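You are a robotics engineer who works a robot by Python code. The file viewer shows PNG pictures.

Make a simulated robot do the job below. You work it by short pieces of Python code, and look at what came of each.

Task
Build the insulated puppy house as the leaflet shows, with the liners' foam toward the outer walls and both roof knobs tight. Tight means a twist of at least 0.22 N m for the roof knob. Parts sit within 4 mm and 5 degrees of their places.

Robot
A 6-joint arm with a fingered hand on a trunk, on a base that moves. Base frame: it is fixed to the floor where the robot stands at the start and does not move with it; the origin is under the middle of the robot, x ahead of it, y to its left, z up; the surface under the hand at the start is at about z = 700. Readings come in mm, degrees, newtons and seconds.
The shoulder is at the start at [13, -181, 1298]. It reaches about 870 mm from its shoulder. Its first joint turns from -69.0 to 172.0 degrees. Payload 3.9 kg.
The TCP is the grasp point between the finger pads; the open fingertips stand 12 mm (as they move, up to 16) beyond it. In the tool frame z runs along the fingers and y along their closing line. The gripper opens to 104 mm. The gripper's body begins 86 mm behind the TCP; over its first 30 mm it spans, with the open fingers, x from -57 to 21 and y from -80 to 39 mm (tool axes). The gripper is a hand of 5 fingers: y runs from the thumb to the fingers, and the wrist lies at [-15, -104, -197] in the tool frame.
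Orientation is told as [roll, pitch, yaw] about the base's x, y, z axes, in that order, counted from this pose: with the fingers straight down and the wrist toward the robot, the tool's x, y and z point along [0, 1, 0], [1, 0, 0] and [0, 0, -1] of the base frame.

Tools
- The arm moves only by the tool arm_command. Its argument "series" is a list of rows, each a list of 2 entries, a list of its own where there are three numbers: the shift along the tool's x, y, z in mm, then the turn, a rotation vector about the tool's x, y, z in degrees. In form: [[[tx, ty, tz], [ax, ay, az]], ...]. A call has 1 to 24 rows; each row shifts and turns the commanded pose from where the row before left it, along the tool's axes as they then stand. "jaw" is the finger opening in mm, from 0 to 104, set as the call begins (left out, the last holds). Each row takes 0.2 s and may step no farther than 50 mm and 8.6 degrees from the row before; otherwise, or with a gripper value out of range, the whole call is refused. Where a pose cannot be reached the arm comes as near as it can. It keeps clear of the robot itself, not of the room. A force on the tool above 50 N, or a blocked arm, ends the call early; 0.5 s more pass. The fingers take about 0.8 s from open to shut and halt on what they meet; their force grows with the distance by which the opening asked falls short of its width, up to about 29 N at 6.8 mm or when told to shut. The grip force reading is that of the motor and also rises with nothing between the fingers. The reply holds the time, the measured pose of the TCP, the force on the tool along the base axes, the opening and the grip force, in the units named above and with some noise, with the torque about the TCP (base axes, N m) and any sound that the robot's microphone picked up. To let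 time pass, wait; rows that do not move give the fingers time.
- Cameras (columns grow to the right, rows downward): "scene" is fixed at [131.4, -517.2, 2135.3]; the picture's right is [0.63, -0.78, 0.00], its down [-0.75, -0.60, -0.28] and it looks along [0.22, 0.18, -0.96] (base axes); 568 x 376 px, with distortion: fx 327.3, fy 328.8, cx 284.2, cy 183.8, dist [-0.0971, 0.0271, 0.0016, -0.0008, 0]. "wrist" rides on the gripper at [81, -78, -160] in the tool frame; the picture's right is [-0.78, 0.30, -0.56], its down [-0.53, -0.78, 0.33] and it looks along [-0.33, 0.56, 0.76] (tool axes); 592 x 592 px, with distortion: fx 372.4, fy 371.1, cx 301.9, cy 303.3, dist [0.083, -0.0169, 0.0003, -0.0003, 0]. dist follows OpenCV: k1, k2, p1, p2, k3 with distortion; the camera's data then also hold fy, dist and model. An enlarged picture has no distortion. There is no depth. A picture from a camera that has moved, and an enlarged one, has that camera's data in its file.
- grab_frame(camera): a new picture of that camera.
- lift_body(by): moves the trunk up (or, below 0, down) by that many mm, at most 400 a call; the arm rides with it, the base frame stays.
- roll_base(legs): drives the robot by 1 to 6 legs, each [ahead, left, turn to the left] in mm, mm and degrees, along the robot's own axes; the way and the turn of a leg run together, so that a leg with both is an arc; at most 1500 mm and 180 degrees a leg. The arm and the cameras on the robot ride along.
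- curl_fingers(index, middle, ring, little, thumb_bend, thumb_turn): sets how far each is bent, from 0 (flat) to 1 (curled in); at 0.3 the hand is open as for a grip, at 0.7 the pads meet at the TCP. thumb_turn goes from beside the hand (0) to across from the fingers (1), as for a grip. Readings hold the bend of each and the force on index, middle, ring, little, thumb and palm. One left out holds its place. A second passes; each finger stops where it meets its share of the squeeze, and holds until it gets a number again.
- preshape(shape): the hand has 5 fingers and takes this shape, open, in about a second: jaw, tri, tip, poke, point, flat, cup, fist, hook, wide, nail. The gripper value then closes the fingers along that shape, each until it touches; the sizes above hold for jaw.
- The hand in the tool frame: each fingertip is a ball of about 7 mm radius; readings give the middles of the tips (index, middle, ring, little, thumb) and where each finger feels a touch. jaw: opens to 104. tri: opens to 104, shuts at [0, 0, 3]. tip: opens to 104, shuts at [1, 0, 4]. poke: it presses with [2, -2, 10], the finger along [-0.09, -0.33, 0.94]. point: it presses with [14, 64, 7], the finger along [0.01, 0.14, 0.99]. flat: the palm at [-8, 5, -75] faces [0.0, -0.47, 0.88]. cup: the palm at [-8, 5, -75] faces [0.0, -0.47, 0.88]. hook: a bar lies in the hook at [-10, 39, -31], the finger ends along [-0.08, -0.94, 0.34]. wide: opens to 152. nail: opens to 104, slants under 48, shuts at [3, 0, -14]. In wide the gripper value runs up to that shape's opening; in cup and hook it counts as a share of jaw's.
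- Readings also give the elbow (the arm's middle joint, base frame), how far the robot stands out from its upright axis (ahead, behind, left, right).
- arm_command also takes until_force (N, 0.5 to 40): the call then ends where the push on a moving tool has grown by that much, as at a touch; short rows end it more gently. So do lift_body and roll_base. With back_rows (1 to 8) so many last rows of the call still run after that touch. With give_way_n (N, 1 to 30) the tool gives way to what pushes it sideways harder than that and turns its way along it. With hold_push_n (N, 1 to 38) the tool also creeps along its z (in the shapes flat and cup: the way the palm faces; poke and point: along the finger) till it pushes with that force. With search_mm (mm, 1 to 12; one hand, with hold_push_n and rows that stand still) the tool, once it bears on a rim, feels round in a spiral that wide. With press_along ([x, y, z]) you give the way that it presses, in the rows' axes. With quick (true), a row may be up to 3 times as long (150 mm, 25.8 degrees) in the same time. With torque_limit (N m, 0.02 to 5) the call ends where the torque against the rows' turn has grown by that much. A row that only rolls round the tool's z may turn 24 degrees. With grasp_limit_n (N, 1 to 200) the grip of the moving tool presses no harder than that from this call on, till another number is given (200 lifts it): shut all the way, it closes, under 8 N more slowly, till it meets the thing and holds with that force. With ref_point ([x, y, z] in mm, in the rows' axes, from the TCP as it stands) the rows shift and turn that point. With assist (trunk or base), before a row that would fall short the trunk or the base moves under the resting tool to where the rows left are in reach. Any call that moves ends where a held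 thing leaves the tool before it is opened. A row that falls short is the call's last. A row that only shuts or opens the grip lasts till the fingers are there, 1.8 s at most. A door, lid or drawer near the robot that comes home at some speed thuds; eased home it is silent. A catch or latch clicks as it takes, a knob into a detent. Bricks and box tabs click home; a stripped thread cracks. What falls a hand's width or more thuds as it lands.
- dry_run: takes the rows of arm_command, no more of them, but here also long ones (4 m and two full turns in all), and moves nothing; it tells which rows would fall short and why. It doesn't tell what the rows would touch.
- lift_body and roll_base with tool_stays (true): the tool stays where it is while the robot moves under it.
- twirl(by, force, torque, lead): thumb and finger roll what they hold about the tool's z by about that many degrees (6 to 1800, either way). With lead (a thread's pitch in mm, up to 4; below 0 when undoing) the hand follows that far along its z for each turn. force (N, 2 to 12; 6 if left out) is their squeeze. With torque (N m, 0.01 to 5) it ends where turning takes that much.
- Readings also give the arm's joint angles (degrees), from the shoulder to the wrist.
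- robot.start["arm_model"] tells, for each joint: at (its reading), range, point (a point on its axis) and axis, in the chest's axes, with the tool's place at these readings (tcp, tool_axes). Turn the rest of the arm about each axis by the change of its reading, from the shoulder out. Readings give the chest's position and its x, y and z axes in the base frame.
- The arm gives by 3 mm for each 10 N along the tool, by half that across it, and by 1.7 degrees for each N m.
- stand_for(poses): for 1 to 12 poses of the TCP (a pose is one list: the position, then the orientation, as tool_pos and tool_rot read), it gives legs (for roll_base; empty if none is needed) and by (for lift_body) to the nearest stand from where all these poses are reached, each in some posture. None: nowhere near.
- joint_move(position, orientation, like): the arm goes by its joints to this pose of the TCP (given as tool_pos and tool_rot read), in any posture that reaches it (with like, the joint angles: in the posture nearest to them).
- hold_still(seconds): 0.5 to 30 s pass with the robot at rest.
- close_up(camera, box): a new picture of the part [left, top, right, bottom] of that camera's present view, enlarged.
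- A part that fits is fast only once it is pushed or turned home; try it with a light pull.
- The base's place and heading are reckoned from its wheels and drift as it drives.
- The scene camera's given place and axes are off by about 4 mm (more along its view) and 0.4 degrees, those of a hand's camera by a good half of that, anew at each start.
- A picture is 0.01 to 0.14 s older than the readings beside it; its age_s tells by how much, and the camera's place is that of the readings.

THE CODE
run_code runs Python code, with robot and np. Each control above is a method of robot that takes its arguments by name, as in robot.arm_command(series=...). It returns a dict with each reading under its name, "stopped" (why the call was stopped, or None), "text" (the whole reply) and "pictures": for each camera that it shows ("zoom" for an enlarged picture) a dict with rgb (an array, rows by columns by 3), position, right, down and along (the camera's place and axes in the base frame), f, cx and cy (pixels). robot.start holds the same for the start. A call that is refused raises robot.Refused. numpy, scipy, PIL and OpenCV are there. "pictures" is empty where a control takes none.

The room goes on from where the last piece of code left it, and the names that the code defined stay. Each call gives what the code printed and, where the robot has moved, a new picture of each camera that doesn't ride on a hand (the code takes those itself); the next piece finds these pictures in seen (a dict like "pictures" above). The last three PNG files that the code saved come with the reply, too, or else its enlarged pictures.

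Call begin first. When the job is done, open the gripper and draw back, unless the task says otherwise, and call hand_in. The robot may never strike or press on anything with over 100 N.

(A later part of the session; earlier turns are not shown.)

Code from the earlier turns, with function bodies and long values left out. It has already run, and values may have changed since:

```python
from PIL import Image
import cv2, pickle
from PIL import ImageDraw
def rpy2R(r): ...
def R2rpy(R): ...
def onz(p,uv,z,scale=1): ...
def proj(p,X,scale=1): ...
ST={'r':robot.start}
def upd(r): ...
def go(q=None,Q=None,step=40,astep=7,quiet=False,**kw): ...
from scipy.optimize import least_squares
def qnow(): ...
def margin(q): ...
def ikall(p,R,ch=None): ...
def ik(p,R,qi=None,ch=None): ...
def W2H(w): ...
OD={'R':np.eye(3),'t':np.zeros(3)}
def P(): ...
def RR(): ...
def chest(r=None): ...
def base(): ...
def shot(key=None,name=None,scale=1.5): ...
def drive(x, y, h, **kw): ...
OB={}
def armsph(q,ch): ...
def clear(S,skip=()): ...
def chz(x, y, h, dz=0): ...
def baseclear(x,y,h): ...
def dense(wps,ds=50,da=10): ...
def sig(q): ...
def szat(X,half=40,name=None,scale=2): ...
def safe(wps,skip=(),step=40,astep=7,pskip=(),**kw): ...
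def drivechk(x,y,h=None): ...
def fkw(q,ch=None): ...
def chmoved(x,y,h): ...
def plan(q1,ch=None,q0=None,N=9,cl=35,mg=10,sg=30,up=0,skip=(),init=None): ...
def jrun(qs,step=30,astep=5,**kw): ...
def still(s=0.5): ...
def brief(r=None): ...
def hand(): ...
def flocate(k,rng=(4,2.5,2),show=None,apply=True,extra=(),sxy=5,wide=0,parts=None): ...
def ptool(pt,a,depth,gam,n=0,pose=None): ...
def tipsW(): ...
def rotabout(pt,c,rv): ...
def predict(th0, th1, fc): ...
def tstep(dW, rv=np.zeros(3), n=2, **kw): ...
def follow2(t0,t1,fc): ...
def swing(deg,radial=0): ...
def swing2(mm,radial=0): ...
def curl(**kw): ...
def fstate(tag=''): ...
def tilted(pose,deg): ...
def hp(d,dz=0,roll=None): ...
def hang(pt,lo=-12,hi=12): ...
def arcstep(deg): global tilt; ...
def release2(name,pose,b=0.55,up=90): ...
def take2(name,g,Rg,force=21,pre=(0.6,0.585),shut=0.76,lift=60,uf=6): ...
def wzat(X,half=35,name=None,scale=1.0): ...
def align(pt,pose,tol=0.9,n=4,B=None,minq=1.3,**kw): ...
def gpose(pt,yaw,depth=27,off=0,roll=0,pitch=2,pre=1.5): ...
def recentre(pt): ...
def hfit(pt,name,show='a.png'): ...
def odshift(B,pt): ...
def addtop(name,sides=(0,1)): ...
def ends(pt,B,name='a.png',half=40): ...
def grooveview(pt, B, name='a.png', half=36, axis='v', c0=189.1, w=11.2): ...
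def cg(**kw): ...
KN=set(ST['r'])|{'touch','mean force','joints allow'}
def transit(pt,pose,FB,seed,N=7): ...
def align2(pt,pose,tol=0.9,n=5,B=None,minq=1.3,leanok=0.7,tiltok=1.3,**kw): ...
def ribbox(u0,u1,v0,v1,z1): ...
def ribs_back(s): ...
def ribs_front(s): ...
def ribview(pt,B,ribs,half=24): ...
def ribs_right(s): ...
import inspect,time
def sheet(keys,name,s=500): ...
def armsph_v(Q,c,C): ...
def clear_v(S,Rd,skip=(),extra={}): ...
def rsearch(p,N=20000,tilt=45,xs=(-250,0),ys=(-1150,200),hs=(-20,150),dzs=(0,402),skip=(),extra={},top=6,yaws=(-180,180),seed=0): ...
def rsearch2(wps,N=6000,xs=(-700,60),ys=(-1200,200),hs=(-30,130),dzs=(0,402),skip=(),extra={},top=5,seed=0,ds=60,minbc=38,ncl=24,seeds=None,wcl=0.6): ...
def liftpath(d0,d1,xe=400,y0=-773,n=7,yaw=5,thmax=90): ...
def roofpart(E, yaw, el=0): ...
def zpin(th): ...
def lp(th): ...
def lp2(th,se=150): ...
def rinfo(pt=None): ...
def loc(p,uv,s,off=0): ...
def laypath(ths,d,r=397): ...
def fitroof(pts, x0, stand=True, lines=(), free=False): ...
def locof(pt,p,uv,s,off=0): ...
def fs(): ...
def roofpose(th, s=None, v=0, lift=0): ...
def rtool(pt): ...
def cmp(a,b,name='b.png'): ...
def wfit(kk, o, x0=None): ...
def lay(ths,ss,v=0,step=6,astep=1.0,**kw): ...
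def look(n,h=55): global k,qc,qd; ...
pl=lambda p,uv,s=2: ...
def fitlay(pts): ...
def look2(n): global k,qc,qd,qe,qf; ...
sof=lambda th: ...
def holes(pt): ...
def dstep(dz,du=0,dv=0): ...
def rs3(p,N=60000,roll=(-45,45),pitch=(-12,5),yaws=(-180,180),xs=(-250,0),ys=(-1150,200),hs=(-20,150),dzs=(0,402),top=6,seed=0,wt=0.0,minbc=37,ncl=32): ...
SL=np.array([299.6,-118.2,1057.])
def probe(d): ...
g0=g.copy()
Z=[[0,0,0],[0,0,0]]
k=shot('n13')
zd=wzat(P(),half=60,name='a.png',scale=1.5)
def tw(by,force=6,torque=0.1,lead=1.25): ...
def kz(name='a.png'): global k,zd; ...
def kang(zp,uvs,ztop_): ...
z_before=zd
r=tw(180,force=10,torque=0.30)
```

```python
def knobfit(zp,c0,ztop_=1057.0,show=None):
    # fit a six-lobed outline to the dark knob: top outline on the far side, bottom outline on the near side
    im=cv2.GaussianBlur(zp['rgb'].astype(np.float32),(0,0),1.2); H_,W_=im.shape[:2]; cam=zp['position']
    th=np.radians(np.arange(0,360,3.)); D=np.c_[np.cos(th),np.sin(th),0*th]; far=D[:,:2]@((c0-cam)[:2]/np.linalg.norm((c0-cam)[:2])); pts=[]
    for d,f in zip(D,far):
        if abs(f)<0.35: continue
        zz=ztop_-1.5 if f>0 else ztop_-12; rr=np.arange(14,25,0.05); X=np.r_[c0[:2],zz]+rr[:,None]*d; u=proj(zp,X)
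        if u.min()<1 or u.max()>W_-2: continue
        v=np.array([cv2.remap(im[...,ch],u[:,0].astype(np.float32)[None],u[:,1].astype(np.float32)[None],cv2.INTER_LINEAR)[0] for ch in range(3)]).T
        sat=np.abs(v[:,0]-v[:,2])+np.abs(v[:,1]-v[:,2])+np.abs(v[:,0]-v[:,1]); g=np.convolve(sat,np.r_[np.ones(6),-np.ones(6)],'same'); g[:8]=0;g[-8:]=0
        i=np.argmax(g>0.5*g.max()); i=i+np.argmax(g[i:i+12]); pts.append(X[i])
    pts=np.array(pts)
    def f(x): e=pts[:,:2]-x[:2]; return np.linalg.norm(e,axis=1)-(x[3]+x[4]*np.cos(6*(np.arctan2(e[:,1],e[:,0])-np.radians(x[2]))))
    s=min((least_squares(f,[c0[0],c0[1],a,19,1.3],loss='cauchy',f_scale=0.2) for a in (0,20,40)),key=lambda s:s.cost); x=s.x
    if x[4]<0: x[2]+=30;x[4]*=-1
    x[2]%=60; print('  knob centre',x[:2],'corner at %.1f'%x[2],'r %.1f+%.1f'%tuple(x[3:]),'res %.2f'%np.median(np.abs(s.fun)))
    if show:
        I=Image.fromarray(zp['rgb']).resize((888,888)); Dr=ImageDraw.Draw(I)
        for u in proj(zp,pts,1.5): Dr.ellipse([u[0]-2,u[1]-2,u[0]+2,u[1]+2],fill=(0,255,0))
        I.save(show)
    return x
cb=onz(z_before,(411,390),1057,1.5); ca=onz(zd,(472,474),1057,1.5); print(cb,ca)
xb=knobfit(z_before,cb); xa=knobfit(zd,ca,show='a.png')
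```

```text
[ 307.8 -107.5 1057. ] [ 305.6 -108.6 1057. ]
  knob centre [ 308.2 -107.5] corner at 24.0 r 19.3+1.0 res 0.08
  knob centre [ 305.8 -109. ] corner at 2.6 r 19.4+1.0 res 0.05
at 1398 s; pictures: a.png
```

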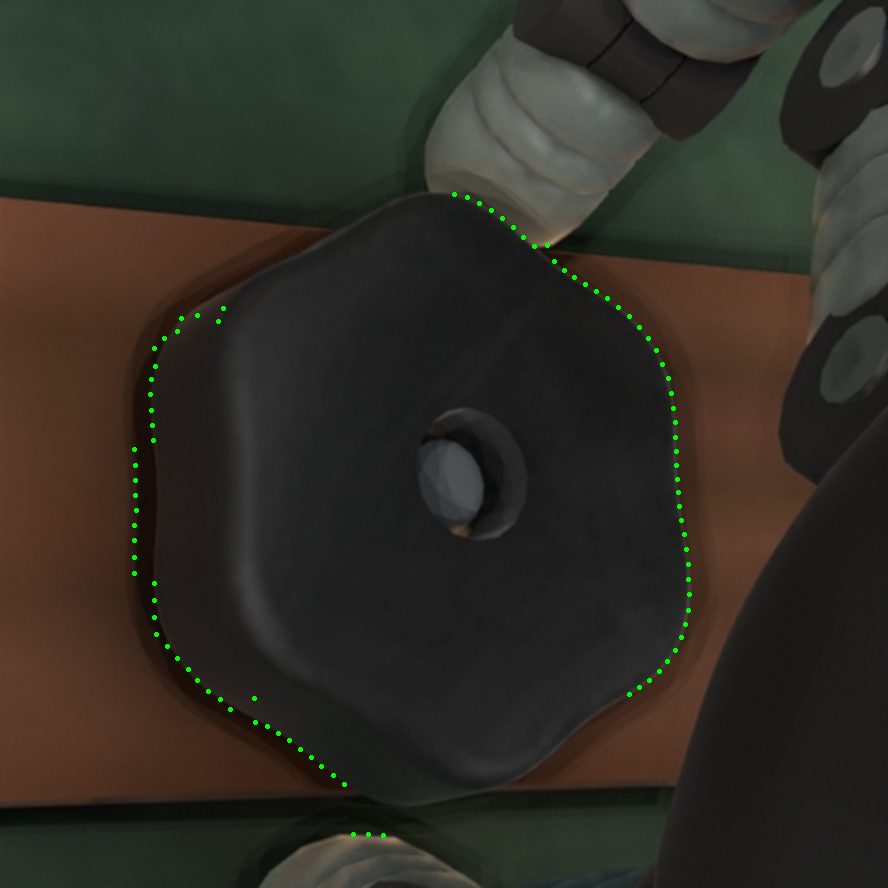

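```python
tstep([0,0,4],n=1); upd(robot.arm_command(series=[Z]*4,jaw=54,grasp_limit_n=200)); tstep([0,0,16],n=2); print(ST['r']['fingertips'])
def centre_on(c,yw,ztop_=1057.0,zt=1056.7,off=(2.5,2.3)):
    global zd
    R=rpy2R([0,0,yw]); g=np.r_[c[:2],zt+20]-R@np.r_[off,0]; safe([(g,R)],skip=('studL','studR')); still(0.5)
    for dz in (20,0):
        kz(); x=knobfit(zd,np.r_[c[:2],ztop_],ztop_); c=x[:2]; g=np.r_[c,zt]-R@np.r_[off,0]; print('  off',g-P())
        if dz: go(g+[0,0,8],R,step=6,quiet=True); go(g,R,step=3,until_force=3)
    return x
x=centre_on(np.array([307.5,-107.5]),38); hand(); print(ST['r']['fingertips'])
```

```text
H [-158.   183.8 1056.5] F(H) [-1.6 -0.4 -0.3] ff [0.0, 0.1, 0.1, 0.1, 0.7, 0.0] 
  H [-156.1  185.  1073.7] F(H) [ 0.  -0.5 -0.1] ff [0.0, 0.1, 0.1, 0.0, 0.0, 0.0] 
[[-0.4, 34.2, 4.0], [-8.7, -4.1, -47.7], [-25.7, -5.8, -54.8], [-36.8, -7.8, -62.1], [-0.4, -34.1, 2.7]]
  check: margin 25 err 0 sig 107 dq 6 arm 61 roof 29  q [ 43.  28.  75.  20. -83.   4.]
t 1403.5 W [ 306.6 -110.2 1076.9] H [-159.1  184.1 1076.9] rpy [-0.3  0.  37.9] F [ 0.6  0.4 -0.4] M [0.0, -0.02, 0.0] open 54.6 g 0.2  
  knob centre [ 308.4 -105.9] corner at 2.4 r 19.3+1.0 res 0.06
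  off [  1.6   1.  -20.1]
t 1406.0 W [ 308.1 -110.4 1056.7] H [-157.6  183.8 1056.7] rpy [ 0.3  0.  38.1] F [-1.2 -0.4  0.5] M [-0.02, 0.01, -0.01] open 54.6 g 0.1  
  knob centre [ 309.  -105.9] corner at 2.7 r 19.3+1.0 res 0.06
  off [ 0.6  1.1 -0. ]
  open 54.6 g 0.1 ff [0.1, 0.0, 0.1, 0.1, 0.0, 0.0] touch None
[[-0.4, 34.2, 4.0], [-8.7, -4.1, -47.7], [-25.7, -5.8, -54.8], [-36.8, -7.8, -62.1], [-0.4, -34.1, 2.7]]
at 1406 s; pictures: scene, a.png
```

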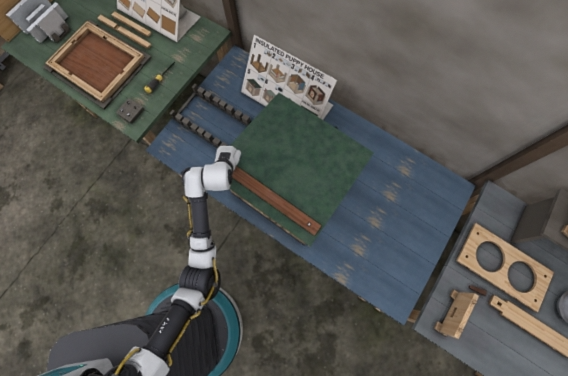

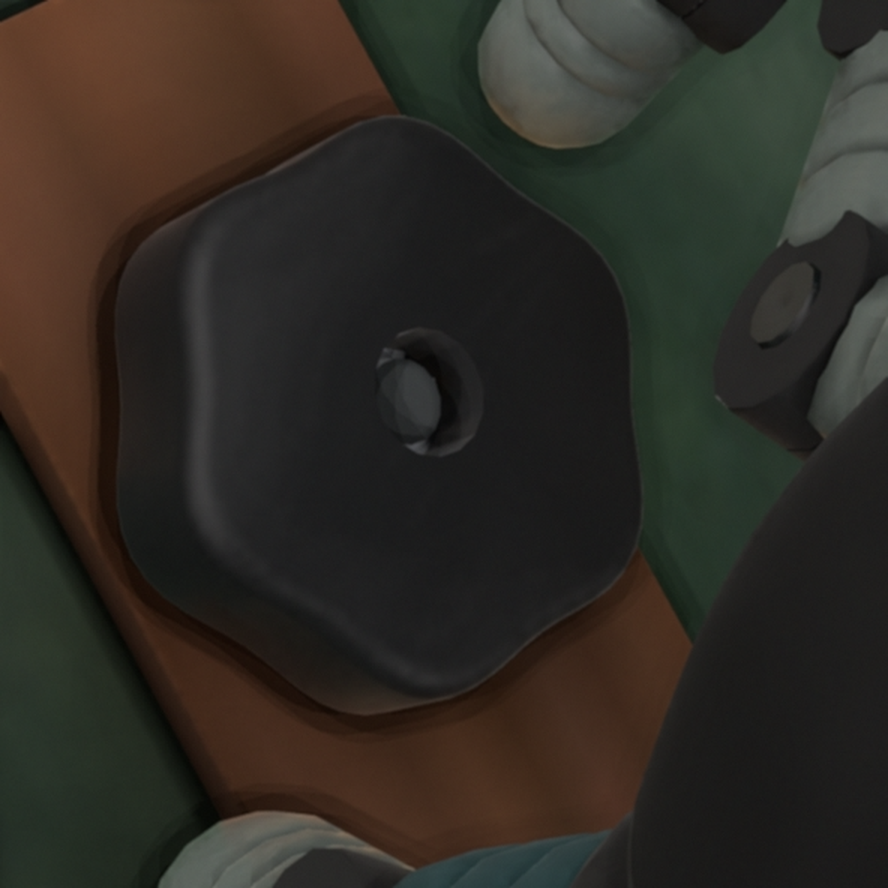

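```python
def mz(n=5):
    M=[];Fs=[]
    for i in range(n): r=upd(robot.arm_command(series=[Z])); M.append(r['moment']);Fs.append(r['wrist_force'])
    return np.mean(M,0),np.mean(Fs,0)
def twist_test(c,lim=0.30,nmax=14,st=4,ztop_=1057.0):
    global zd
    m0,_=mz(6); print('zero',m0.round(3))
    upd(robot.arm_command(series=[Z]*6,jaw=0,grasp_limit_n=200)); hand(); m,f=mz(); print('gripped',(m-m0).round(3),f.round(1))
    for i in range(nmax):
        r=upd(robot.arm_command(series=[[[0,0,0],[0,0,st/2]]]*2+[Z]*2)); m,f=mz(); k_=shot(); ST['k']=k_; zd=wzat(P(),half=60); x=knobfit(zd,np.r_[c[:2],ztop_],ztop_)
        print(i,'yaw %.1f'%R2rpy(RR())[2],'Mz %.3f'%(m-m0)[2],'F',f.round(1),'ff',ST['r']['finger forces'],'tips',ST['r']['fingertips'][0],ST['r']['fingertips'][4],r['stopped'] or '',[(a,r[a]) for a in r if a not in KN and 'joints allow' not in a])
        if (m-m0)[2]>lim or r['stopped'] or max(ST['r']['finger forces'])<5: break
    kz()
twist_test(x)
```

```text
zero [ 0. -0. -0.]
  open 27.9 g 29.2 ff [25.9, 0.0, 0.1, 0.1, 25.3, 0.0] touch [[0.8, 17.8, 4.0], None, None, None, [0.5, -17.9, 2.1]]
gripped [ 0. -0.  0.] [ 2.6 -1.8 -0.6]
  knob centre [ 308.2 -106. ] corner at 3.9 r 19.2+1.0 res 0.06
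0 yaw 34.4 Mz 0.139 F [ 2.3 -3.8 -0.1] ff [24.4, 0.1, 0.1, 0.0, 27.2, 0.1] tips [0.1, 20.8, 4.4] [-0.5, -23.1, 2.2]  []
  knob centre [ 308.3 -106.8] corner at 3.4 r 19.2+1.0 res 0.06
1 yaw 30.3 Mz 0.223 F [ 2.7 -3.7 -0.1] ff [24.6, 0.1, 0.0, 0.0, 27.1, 0.0] tips [0.8, 21.3, 3.7] [-0.9, -22.1, 1.5]  []
  knob centre [ 308.2 -106.1] corner at 1.4 r 19.3+1.0 res 0.07
2 yaw 26.3 Mz 0.315 F [ 3.  -6.3  0.4] ff [24.9, 0.1, 0.0, 0.0, 29.0, 0.0] tips [0.1, 20.7, 2.8] [-0.5, -23.4, 1.4]  []
at 1420 s; pictures: scene, a.png
```

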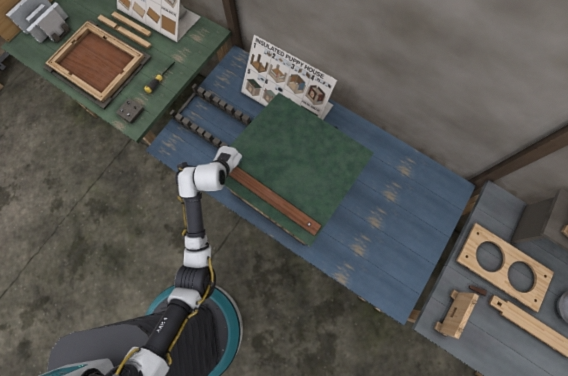

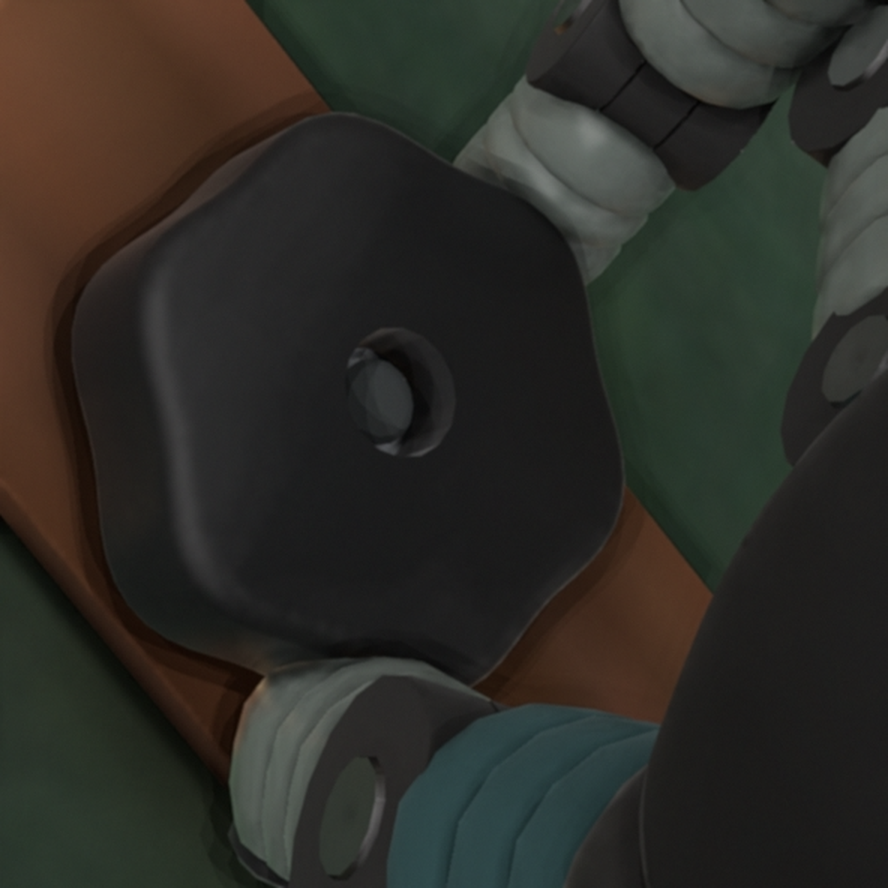

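```python
upd(robot.arm_command(series=[Z]*5,jaw=56)); hand(); kz(); x=knobfit(zd,np.r_[x[:2],1057]); ANG_L=x[2]
tstep([0,0,80],n=3)
OD['t']=OD['t']+np.r_[SL[:2]-np.array([306.3,-109]),0]
OB['knobL']=(SL+[0,0,-6],np.eye(3),np.array([21,21,7.]))
K1=np.array([805,-275,713.])
# K1 as measured before the roof went on
for nm in ('i1',): pass
print('upright grips near the right of the house')
for P_ in ([780,-560,712],[700,-620,712],[600,-700,712]):
    print(P_); rs3(np.array(P_,float),N=8000,roll=(-2,2),pitch=(-2,2),xs=(10,30),ys=(-700,-670),hs=(68,76),dzs=(370,400),yaws=(-30,100),top=3)
```

```text
open 56.2 g 0.1 ff [0.0, 0.0, 0.0, 0.0, 0.0, 0.0] touch None
  knob centre [ 308.3 -106.1] corner at 0.6 r 19.3+1.0 res 0.05
  H [-158.6  184.1 1137.3] F(H) [ 0.4 -0.4  0.5] ff [0.0, 0.1, 0.0, 0.0, 0.1, 0.0] 
upright grips near the right of the house
[780, -560, 712]
reach 0
[700, -620, 712]
reach 0
[600, -700, 712]
reach 0
at 1423 s; pictures: scene, a.png
```

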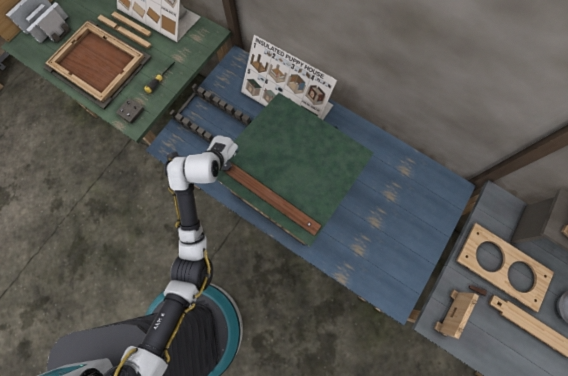

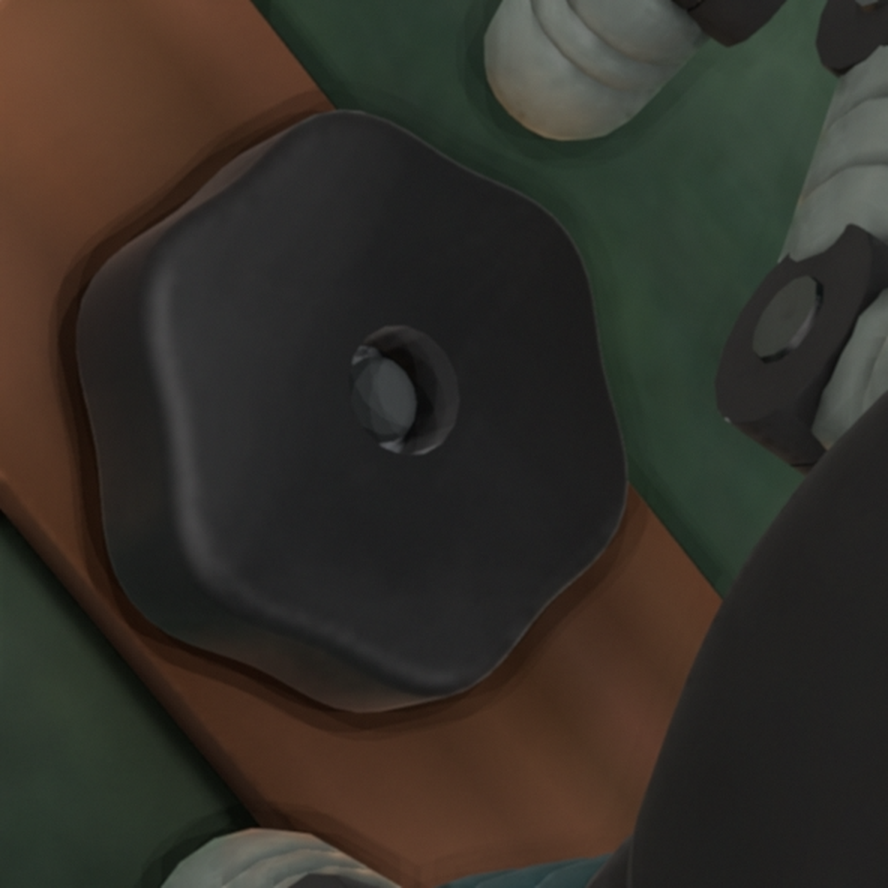

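```python
print(fkw(qnow())[0],P())
```

```text
[ 298.1 -115.9 1138.9] [ 300.4 -119.3 1137.3]
at 1423 s; pictures: none, as the robot has not moved
```

```python
ch=chz(22,-687,70,390); print(ch[0]+ch[1]@np.array([40,-178,2.]),baseclear(22,-687,70))
for P1 in ([805,-420,712],[790,-500,712],[780,-560,712],[800,-620,712],[700,-620,712]):
    for yw in (20,50,80):
        sol=ikall(P1,rpy2R([0,0,yw]),ch); print(P1,yw,[(s.round().tolist(),round(margin(s)),round(sig(s)[0]),round(clear(armsph(s,ch)[:32])[0])) for s in sol])
```

```text
[ 233.9 -639.9  928.6] 54.997830655267364
[805, -420, 712] 20 []
[805, -420, 712] 50 []
[805, -420, 712] 80 [([26.0, 87.0, 75.0, 104.0, -60.0, -29.0], 55, 13, 12), ([-4.0, 98.0, 54.0, -33.0, 51.0, 115.0], 49, 33, 12), ([42.0, 76.0, 48.0, -84.0, 72.0, 126.0], 43, 38, 12), ([6.0, 102.0, 72.0, 129.0, -47.0, -39.0], 35, 10, 12)]
[790, -500, 712] 20 []
[790, -500, 712] 50 []
[790, -500, 712] 80 []
[780, -560, 712] 20 []
[780, -560, 712] 50 []
[780, -560, 712] 80 []
[800, -620, 712] 20 []
[800, -620, 712] 50 []
[800, -620, 712] 80 []
[700, -620, 712] 20 []
[700, -620, 712] 50 []
[700, -620, 712] 80 []
at 1423 s; pictures: none, as the robot has not moved
```

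```python
TIP=np.array([0.9,6.0,4.5])
def pk(xy,z,rpy): R=rpy2R(rpy); return np.r_[xy,z]-R@TIP,R
SD=[[65,60,44,115,-67,-69],[26,87,75,104,-60,-29],[50,51,46,118,-48,-76],[60,55,60,70,-80,-40],[70,45,50,90,-70,-60]]
t0=time.time()
for r0 in ([4,-42,91],[15,-35,78],[-15,-40,105]):
  for ye,r1 in ((-430,[0,0,80]),(-450,[0,0,65]),(-470,[0,0,50])):
    print(r0,ye,r1)
    w=[pk([805,-275],750,r0),pk([805,-275],719,r0),pk([805,ye],719,r1),(np.array([805,ye,711.]),rpy2R(r1)),(np.array([805,ye,770.]),rpy2R(r1))]
    r=rsearch2(w,N=2500,xs=(-10,60),ys=(-760,-600),hs=(35,80),dzs=(300,402),top=2,ncl=25,seeds=SD,ds=30,minbc=37,wcl=1.0)
print(time.time()-t0)
```

```text
[4, -42, 91] -430 [0, 0, 80]
  7 [  22. -622.   61.  352.] m29 s19 cl7 roof [ 67.  51.  41. 107. -72. -73.] [ 49.  67.  76.  80. -82. -30.]
  7 [  25. -600.   61.  354.] m39 s40 cl7 roof [ 61.  54.  48. 113. -70. -71.] [ 41.  75.  79.  90. -75. -30.]
[4, -42, 91] -450 [0, 0, 65]
  -12 [  41. -747.   67.  398.] m35 s27 cl-12 roof [ 73.  50.  50. 100. -65. -60.] [ 51.  71.  87.  71. -80.  -1.]
  -13 [  39. -740.   66.  377.] m32 s25 cl-13 roof [ 75.  47.  42.  98. -67. -66.] [ 50.  67.  86.  67. -80.  -3.]
[4, -42, 91] -470 [0, 0, 50]
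  -11 [  32. -651.   57.  388.] m40 s0 cl-11 roof [ 71.  46.  55. 100. -69. -61.] [ 41.  75.  97.  68. -75.  14.]
  -12 [  36. -746.   64.  385.] m25 s11 cl-12 roof [ 81.  44.  38.  94. -68. -67.] [ 51.  64.  91.  56. -83.  14.]
[15, -35, 78] -430 [0, 0, 80]
  8 [  20. -615.   64.  350.] m44 s29 cl8 roof [ 58.  57.  51. 107. -65. -55.] [ 34.  80.  76.  96. -70. -31.]
  8 [  24. -611.   65.  320.] m32 s19 cl9 roof [ 55.  56.  44. 109. -66. -61.] [ 19.  85.  75. 105. -60. -35.]
[15, -35, 78] -450 [0, 0, 65]
  -12 [  41. -747.   67.  398.] m35 s27 cl-12 roof [ 72.  50.  56.  90. -63. -41.] [ 51.  71.  87.  71. -80.  -1.]
  -12 [  35. -748.   70.  362.] m32 s19 cl-12 roof [ 72.  50.  42.  93. -63. -53.] [ 35.  78.  84.  77. -67.  -1.]
[15, -35, 78] -470 [0, 0, 50]
  -6 [  31. -696.   64.  347.] m31 s2 cl-6 roof [ 71.  46.  43.  92. -65. -55.] [ 23.  82.  93.  71. -59.  20.]
  -11 [  32. -651.   57.  388.] m40 s0 cl-11 roof [ 69.  46.  61.  92. -67. -42.] [ 41.  75.  97.  68. -75.  14.]
[-15, -40, 105] -430 [0, 0, 80]
  8 [  20. -615.   64.  350.] m45 s29 cl8 roof [ 54.  58.  52. 117. -65. -83.] [ 34.  80.  76.  96. -70. -31.]
  8 [  24. -611.   65.  320.] m33 s19 cl9 roof [ 52.  57.  45. 118. -66. -90.] [ 19.  85.  75. 105. -60. -35.]
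[-15, -40, 105] -450 [0, 0, 65]
  -12 [ -10. -609.   48.  395.] m17 s0 cl-12 roof [ 89.  34.  36.  88. -77. -83.] [ 78.  42.  72.  50. -98. -24.]
  -12 [  41. -747.   67.  398.] m35 s27 cl-12 roof [ 68.  52.  59.  99. -61. -68.] [ 51.  71.  87.  71. -80.  -1.]
[-15, -40, 105] -470 [0, 0, 50]
  -6 [  31. -696.   64.  347.] m36 s2 cl-6 roof [ 67.  47.  46. 101. -65. -82.] [ 23.  82.  93.  71. -59.  20.]
  -6 [  13. -715.   65.  374.] m22 s0 cl-6 roof [ 78.  48.  38.  97. -68. -83.] [ 14.  98.  89.  86. -47.  20.]
17.69050097465515
at 1423 s; pictures: none, as the robot has not moved
```

```python
for P1 in ([805,-400,712],[805,-450,712],[805,-500,712],[790,-560,712]):
    print(P1); rs3(np.array(P1,float),N=12000,roll=(-2,2),pitch=(-2,2),xs=(-150,60),ys=(-1000,-600),hs=(10,100),dzs=(250,402),yaws=(10,130),top=3)
from scipy.optimize import minimize
def ev(x,q0,pos=(805,-275,719)):
    ch=chz(*x[:4]); p,R=pk(pos[:2],pos[2],x[4:7]); q,e=ik(p,R,q0,ch); S=armsph(q,ch); c=clear(S[:25]); c2=clear(S[25:]); return q,e,c,c2,baseclear(*x[:3]),sig(q)[0]
def cost(x,q0):
    q,e,c,c2,bc,sg=ev(x,q0); return -min(c[0],c2[0]+20,sg,margin(q))+e*3+3*max(0,42-bc)+max(0,x[3]-398)
for x0,q0 in (([22,-687,70,395,4,-42,91],[65,60,44,115,-67,-69]),([30,-640,62,370,10,-38,85],[60,54,50,113,-70,-71])):
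    s=minimize(cost,np.array(x0,float),args=(np.array(q0,float),),method='Nelder-Mead',options=dict(maxfev=900,initial_simplex=np.array(x0,float)+np.vstack([np.zeros(7),np.diag([10,25,5,-20,8,6,8.])]))); print(s.x.round(),s.fun,ev(s.x,np.array(q0,float)))
```

```text
[805, -400, 712]
reach 5294
[  45. -739.   73.  381.] rpy [ 1. -2. 99.] tilt 2 m28 s47 cl44 postBR [ 60.  65.  59.  81. -87. -49.]
[  42. -723.   76.  341.] rpy [ 0. -2. 99.] tilt 2 m35 s40 cl38 roof [ 48.  67.  55.  88. -80. -56.]
[  42. -723.   76.  341.] rpy [ 1. -2. 97.] tilt 2 m36 s40 cl38 roof [ 48.  68.  55.  87. -79. -53.]
[805, -450, 712]
reach 5114
[  30. -633.   59.  354.] rpy [-1.  1. 96.] tilt 1 m25 s65 cl48 roof [ 55.  58.  68.  77. -90. -53.]
[  21. -617.   60.  373.] rpy [ 1.  1. 95.] tilt 2 m23 s54 cl48 roof [ 56.  64.  66.  83. -92. -52.]
[  18. -666.   65.  339.] rpy [-0. -2. 98.] tilt 2 m28 s47 cl53 roof [ 56.  60.  54.  80. -87. -61.]
[805, -500, 712]
reach 5041
[  21. -679.   57.  292.] rpy [ 1. -2. 80.] tilt 2 m38 s67 cl64 roof [ 50.  49.  59.  68. -77. -46.]
[  21. -679.   57.  292.] rpy [ 1. -1. 84.] tilt 2 m35 s62 cl66 roof [ 53.  48.  56.  67. -80. -51.]
[  14. -698.   58.  322.] rpy [ 1. -2. 80.] tilt 2 m35 s70 cl60 roof [ 54.  50.  63.  67. -80. -42.]
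[790, -560, 712]
reach 5019
[  36. -764.   61.  258.] rpy [-1.  2. 80.] tilt 2 m45 s78 cl76 table [ 36.  50.  67.  65. -70. -38.]
[   3. -739.   50.  277.] rpy [-1.  1. 70.] tilt 2 m40 s76 cl76 table [ 56.  34.  57.  46. -75. -39.]
[  28. -691.   53.  255.] rpy [-2.  0. 78.] tilt 2 m42 s82 cl76 table [ 40.  45.  66.  63. -73. -44.]
[  44. -716.   78.  395.    8.  -34.   88.] -41.05461410693213 (array([ 48.5,  72. ,  51.3, 122.9, -60.3, -60.3]), np.float64(0.0004288062494621549), (41.055900525680514, 'postBR', 13), (21.056654056064758, 'table', 4), np.float64(42.00002224139291), np.float64(41.058636782529085))
[  29. -627.   69.  398.   21.  -33.   77.] -38.984583675627114 (array([ 50.1,  69.9,  52.6, 124.6, -65.2, -52.3]), np.float64(0.0005429913087363267), (38.98621264955332, 'postBR', 13), (18.986227039239566, 'table', 4), np.float64(42.00466042775713), np.float64(45.830981832415674))
at 1423 s; pictures: none, as the robot has not moved
```

```python
def ev2(x,verbose=False):
    ch=chz(*x[:4]); out=[]; q=np.array([50,70,52,122,-62,-58.]); r1=[0,0,x[7]]
    W_=dense([pk([805,-275],745,x[4:7]),pk([805,-275],719,x[4:7]),pk([805,-425],719,r1),(np.array([805,-425,711.]),rpy2R(r1)),(np.array([805,-425,775.]),rpy2R(r1))],60,15); m=1e9;E_=0
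    for p,R in W_:
        q,e=ik(p,R,q,ch); S=armsph(q,ch); c=clear(S[:25]); c2=clear(S[25:]); sg=sig(q)[0]; m=min(m,c[0],c2[0]+22,sg*1.1,margin(q)*2); E_+=e
        if verbose: print(p.round(),q.round(),'%.0f %s'%c[:2],'%.0f %s'%c2[:2],'sig %.0f e %.1f'%(sg,e))
    return -m+E_+3*max(0,43-baseclear(*x[:3]))+max(0,x[3]-395)
x0=np.array([34,-680,70,385,12,-35,85,98.]); t0=time.time()
s=minimize(ev2,x0,method='Nelder-Mead',options=dict(maxfev=450,initial_simplex=x0+np.vstack([np.zeros(8),np.diag([-6,25,-5,-20,8,6,8,6.])]))); print(s.x.round(),s.fun,time.time()-t0); ev2(s.x,True); XK=s.x
```

```text
[  34. -675.   72.  382.   10.  -32.   85.  102.] -30.045115994899863 14.754918336868286
[ 806. -282.  745.] [ 53.  67.  57. 113. -62. -52.] 31 postBR 39 postBR sig 51 e 0.0
[ 806. -282.  719.] [ 52.  66.  54. 113. -61. -55.] 30 postBR 22 table sig 51 e 0.0
[ 806. -332.  721.] [ 49.  71.  57. 109. -69. -54.] 46 postBR 35 table sig 45 e 0.0
[ 807. -381.  722.] [ 46.  75.  60. 105. -77. -55.] 54 roof 47 table sig 37 e 0.0
[ 807. -431.  724.] [ 41.  80.  63. 104. -82. -57.] 44 roof 58 table sig 27 e 0.0
[ 805. -425.  711.] [ 40.  79.  63. 103. -81. -57.] 46 roof 45 table sig 30 e 0.0
[ 805. -425.  743.] [ 45.  80.  63. 101. -85. -54.] 35 roof 58 postBR sig 28 e 0.0
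[ 805. -425.  775.] [ 53.  78.  63.  96. -91. -52.] 30 roof 40 roof sig 29 e 0.0
at 1423 s; pictures: none, as the robot has not moved
```

```python
safe([(P()+[20,0,100],rpy2R([0,-5,15]))]); upd(robot.preshape(shape='poke'))
assert drivechk(-400,-880,52)>30
drive(-400,-880,52); print(qnow())
b=base()
for dz in (100,200,300,382):
    ch=chz(*b,dz); q0,e=ik(P()-[0,0,dz-13],RR(),qnow(),ch); print(dz,q0,e,margin(q0),clear(armsph(q0,ch)))
```

```text
check: margin 20 err 0 sig 116 dq 3 arm 114 knobL 29  q [ 62.  22.  71.  -3. -95.  18.]
t 1424.1 W [ 322.3 -119.1 1238.3] H [-143.9  174.4 1238.3] rpy [-0.1 -4.8 15. ] F [ 0.1 -0.7 -0.2] M [0.01, 0.01, 0.01] open 56.2 g 0.0  
drive: arm 212 knobL 29 part 1000000000  base 438
t 1430.9 W [ 346.7 -675.1 1237.4] H [-149.8 -382.2 1237.4] rpy [-0.1 -4.7 17.3] F [-0.4 -0.8 -0.1] M [0.01, 0.01, -0.03] open 0.2 g 0.0  
base [-400.  -884.4   52.6] stands out [657.0, 316.0, 296.0, 530.0]
[ 62.2  22.1  72.2  -2.8 -95.8  18. ]
100 [ 63.1  22.4  73.2  -2.1 -96.1  18.5] 0.0003335606133571055 18.87118748724464 (211.87909836086618, 'roof', 29)
200 [  64.    24.3   79.7    0.1 -100.    19.1] 0.04544172564968996 15.02829638465434 (156.23477516346276, 'roof', 27)
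300 [  69.7   28.2   90.1    4.5 -107.6   20.5] 0.011556602851227888 7.443909954309845 (102.14963948775495, 'roof', 30)
382 [  75.    32.2   97.8    9.1 -113.2   22.6] 0.0019500002823629352 1.7930792768752042 (86.51274313221899, 'roof', 30)
at 1431 s; pictures: scene
```

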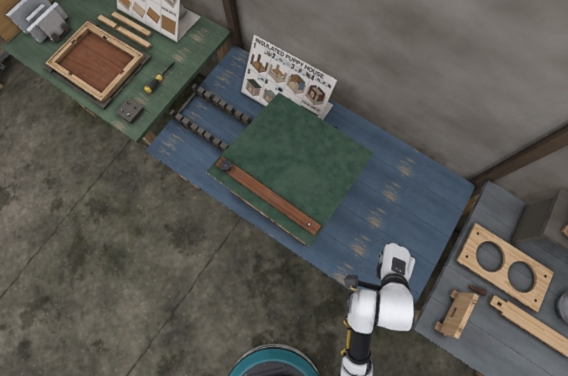

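```python
safe([(P()+[45,0,0],rpy2R([0,-18,17]))])
assert drivechk(-650,-750,52)>30
drive(-650,-750,52)
upd(robot.lift_body(by=-369)); brief(); print(qnow(),ST['r']['trunk travel left (down, up)'],chest()[0],chz(*base(),382)[0])
FK=(34,-675,72); ch=chmoved(*FK); HOV=(np.array([805,-425,778.]),rpy2R([0,-3,101]))
qh,e=ik(*HOV,np.array([53,78,63,96,-91,-52.]),ch); print(qh,e,clear(armsph(qh,ch)),sig(qh))
qs=plan(qh,N=6,cl=45,sg=25); print([q.round() for q in qs],[round(sig(q)[0]) for q in qs])
```

```text
check: margin 20 err 0 sig 117 dq 6 arm 273 roof 29  q [ 57.  25.  72.  -4. -79.  20.]
t 1432.4 W [ 391.  -675.6 1237.8] H [-105.7 -385.1 1237.8] rpy [ -0.1 -18.1  17.2] F [ 0.4 -0.7  0.1] M [-0.01, -0.01, 0.02] open 0.2 g 0.1  
drive: arm 238 roof 29 part 1000000000  base 437
t 1435.2 W [ 138.9 -538.3 1236.4] H [-349.9 -234.3 1236.4] rpy [ -0.1 -18.   17.5] F [ 0.3 -0.3  0. ] M [0.02, -0.01, -0.01] open 0.2 g 0.2  
base [-652.  -749.4   52.9] stands out [671.0, 319.0, 290.0, 556.0]
t 1440.4 W [ 138.7 -538.7  869.1] H [-350.1 -234.6  869.1] rpy [  0.1 -18.   17.4] F [ 0.2  0.7 -0.2] M [0.0, -0.04, -0.01] open 0.2 g 0.0  
[ 68.9  35.5  98.    6.9 -95.9  24.2] [-74.0, 384.0] [-606.8 -693.4  952. ] [-602.2 -692.   951.3]
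[ 51.1  80.3  61.4 100.7 -88.1 -53.4] 0.0028690062132001263 (35.61024803954058, 'roof', 14) [25.6]
[array([ 66.,  42.,  93.,  20., -95.,  13.]), array([ 64.,  48.,  88.,  34., -94.,   2.]), array([ 61.,  55.,  82.,  47., -93.,  -9.]), array([ 59.,  61.,  77.,  60., -91., -20.]), array([ 56.,  68.,  72.,  74., -90., -31.]), array([ 54.,  74.,  67.,  87., -89., -42.]), array([ 51.,  80.,  61., 101., -88., -53.])] [101, 87, 74, 61, 48, 37, 26]
at 1440 s; pictures: scene
```

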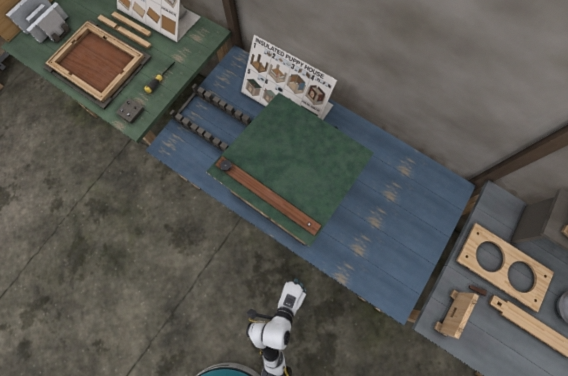

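```python
HOV=(np.array([806,-365,765.]),rpy2R([4,-15,94]))
qh,e=ik(*HOV,np.array([53,78,63,96,-91,-52.]),ch); print(qh,e,clear(armsph(qh,ch)),sig(qh))
qs=plan(qh,N=6,cl=45,sg=25); jrun(qs,step=30,astep=6); print(qnow())
b=base(); print(b)
drive(b[0],-700,50); print(baseclear(30,-678,50)); drivechk(20,-678,50)
k=shot('p0','a.png',1.5)
```

```text
[ 55.1  74.1  57.9 102.2 -80.  -49.9] 0.0010949010356234694 (35.73793830957335, 'roof', 13) [36.6]
  check: margin 20 err 0 sig 36 dq 4 arm 80 table 34  q [ 57.  73.  56. 100. -82. -51.]
t 1445.1 W [ 182.5 -712.2  761.8] H [-315.9 -410.2  761.8] rpy [  4.1 -14.8  74.8] F [ 0.5 -0.2  0.4] M [-0.02, 0.01, -0.03] open 0.2 g 0.0  
[ 57.7  72.6  56.9  99.2 -81.5 -49.9]
[-651.9 -749.5   52.9]
t 1446.8 W [ 184.3 -705.1  761.2] H [-313.7 -403.3  761.2] rpy [  4.  -14.9  71.9] F [-0.5  0.5 -0.5] M [0.01, 0.0, -0.01] open 0.2 g 0.0  
base [-653.5 -704.4   50.1] stands out [573.0, 290.0, 284.0, 785.0]
41.1601598089058
drive: arm 84 table 29 part 1000000000  base 51
at 1447 s; pictures: scene, a.png
```

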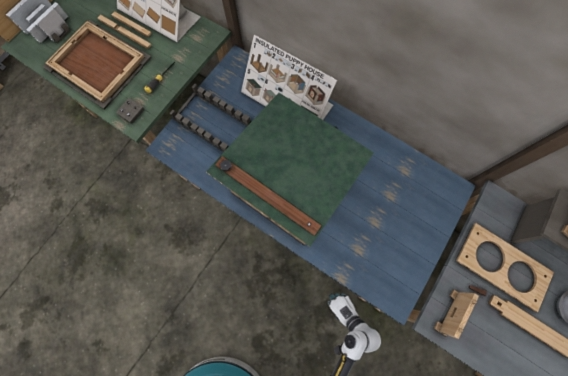

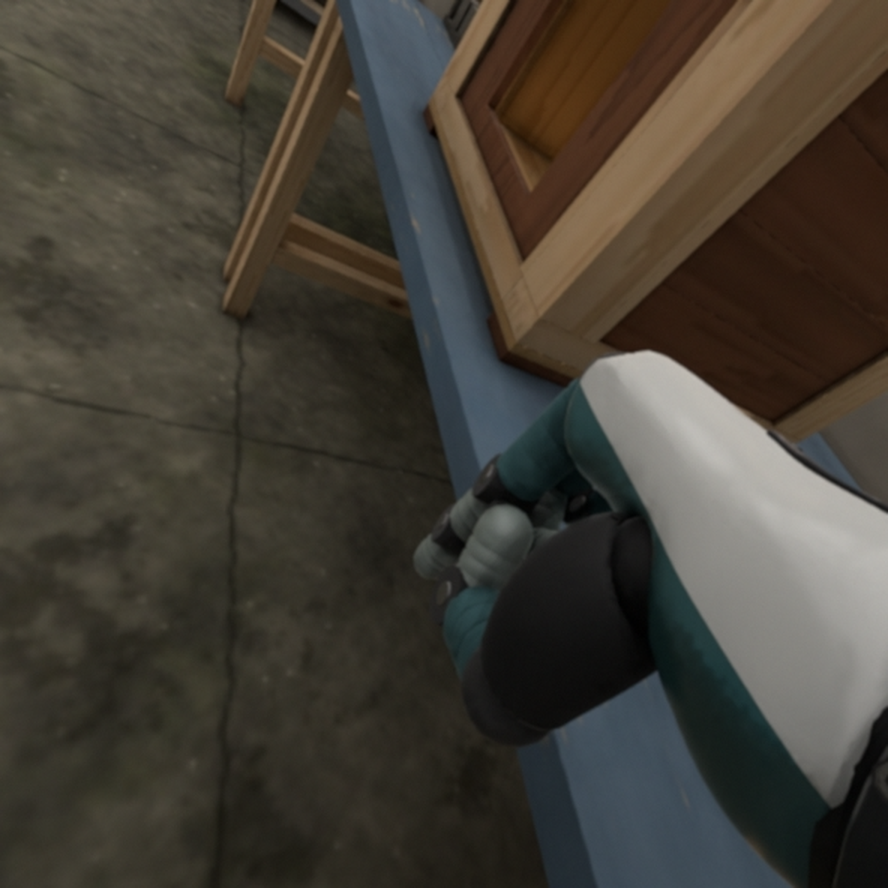

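```python
flocate(k,show='b.png',wide=20); print(base())
assert drivechk(-60,-690,50)>40
drive(-60,-690,50); still(0.5)
k=shot('p1','a.png',1.5)
```

```text
wide [ 34.5 -12.  -20.   -6.   10.1]
  flocate: shift [-16.5 -18.5] yaw -0.79 dz -0.0 n 73 / 96 res 0.58
[-668.7 -712.9   49.3]
drive: arm 84 table 29 part 1000000000  base 132
t 1450.6 W [ 774.7 -697.5  760.1] H [ 276.2 -428.   760.1] rpy [  4.  -14.9  71.7] F [0.3 0.3 0. ] M [0.02, -0.02, 0.01] open 0.2 g 0.2  
base [ -65.8 -691.3   49.7] stands out [573.0, 300.0, 286.0, 784.0]
at 1451 s; pictures: scene, b.png, a.png
```

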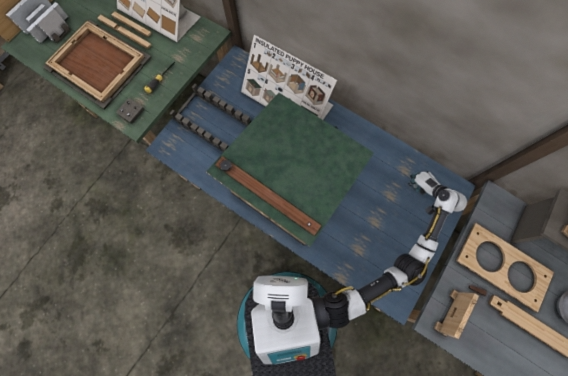

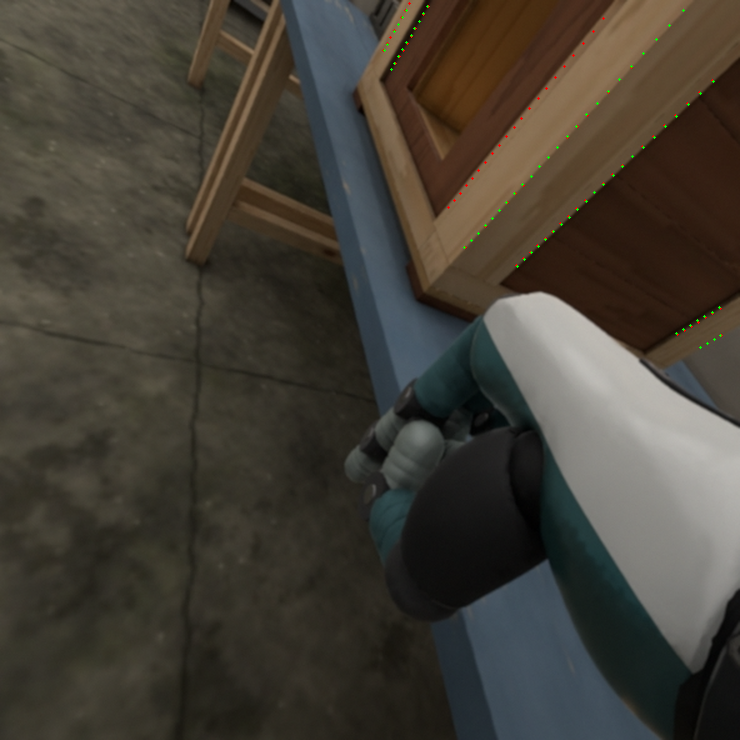

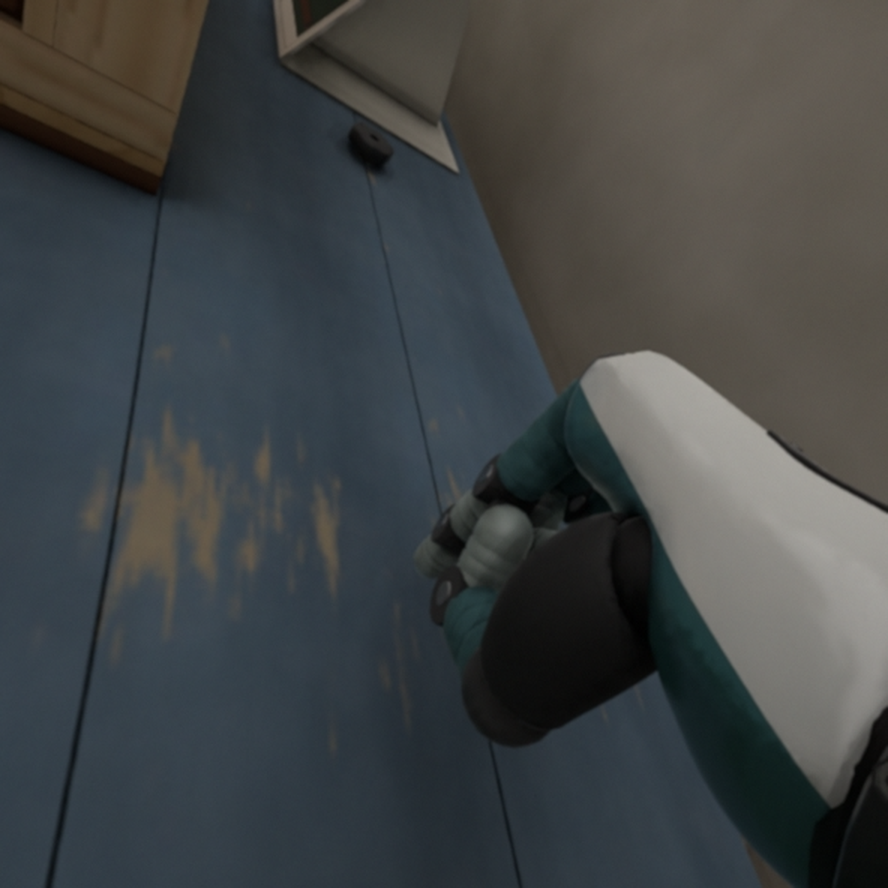

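```python
K1=np.array([807,-274.3,713.]); ST['k']=k
za=wzat(onz(k,(374,139),713,1.5),half=25,name='a.png',scale=1)
print('knob',onz(k,(374,139),713,1.5),'house corner',W2H(onz(k,(157,194),700,1.5)))
qs=szat(P(),half=25); I=Image.fromarray(qs['rgb']).resize((1136,752)); Dr=ImageDraw.Draw(I)
for X in list(tipsW())+[k['position']]: u=proj(qs,X,2)[0]; Dr.ellipse([u[0]-3,u[1]-3,u[0]+3,u[1]+3],fill=(255,0,0))
I.save('b.png')
b=base(); qs2=szat(np.r_[b[:2],700],half=70); I=Image.fromarray(qs2['rgb']).resize((1136,752)); Dr=ImageDraw.Draw(I)
S=armsph(qnow(),chest())
for X in S[:22,:3]: u=proj(qs2,X,2)[0]; Dr.ellipse([u[0]-3,u[1]-3,u[0]+3,u[1]+3],fill=(255,0,0))
I.save('c.png')
```

```text
knob [ 789.1 -260.4  713. ] house corner [ 173.4 -192.   700. ]
at 1451 s; pictures: a.png, b.png, c.png
```

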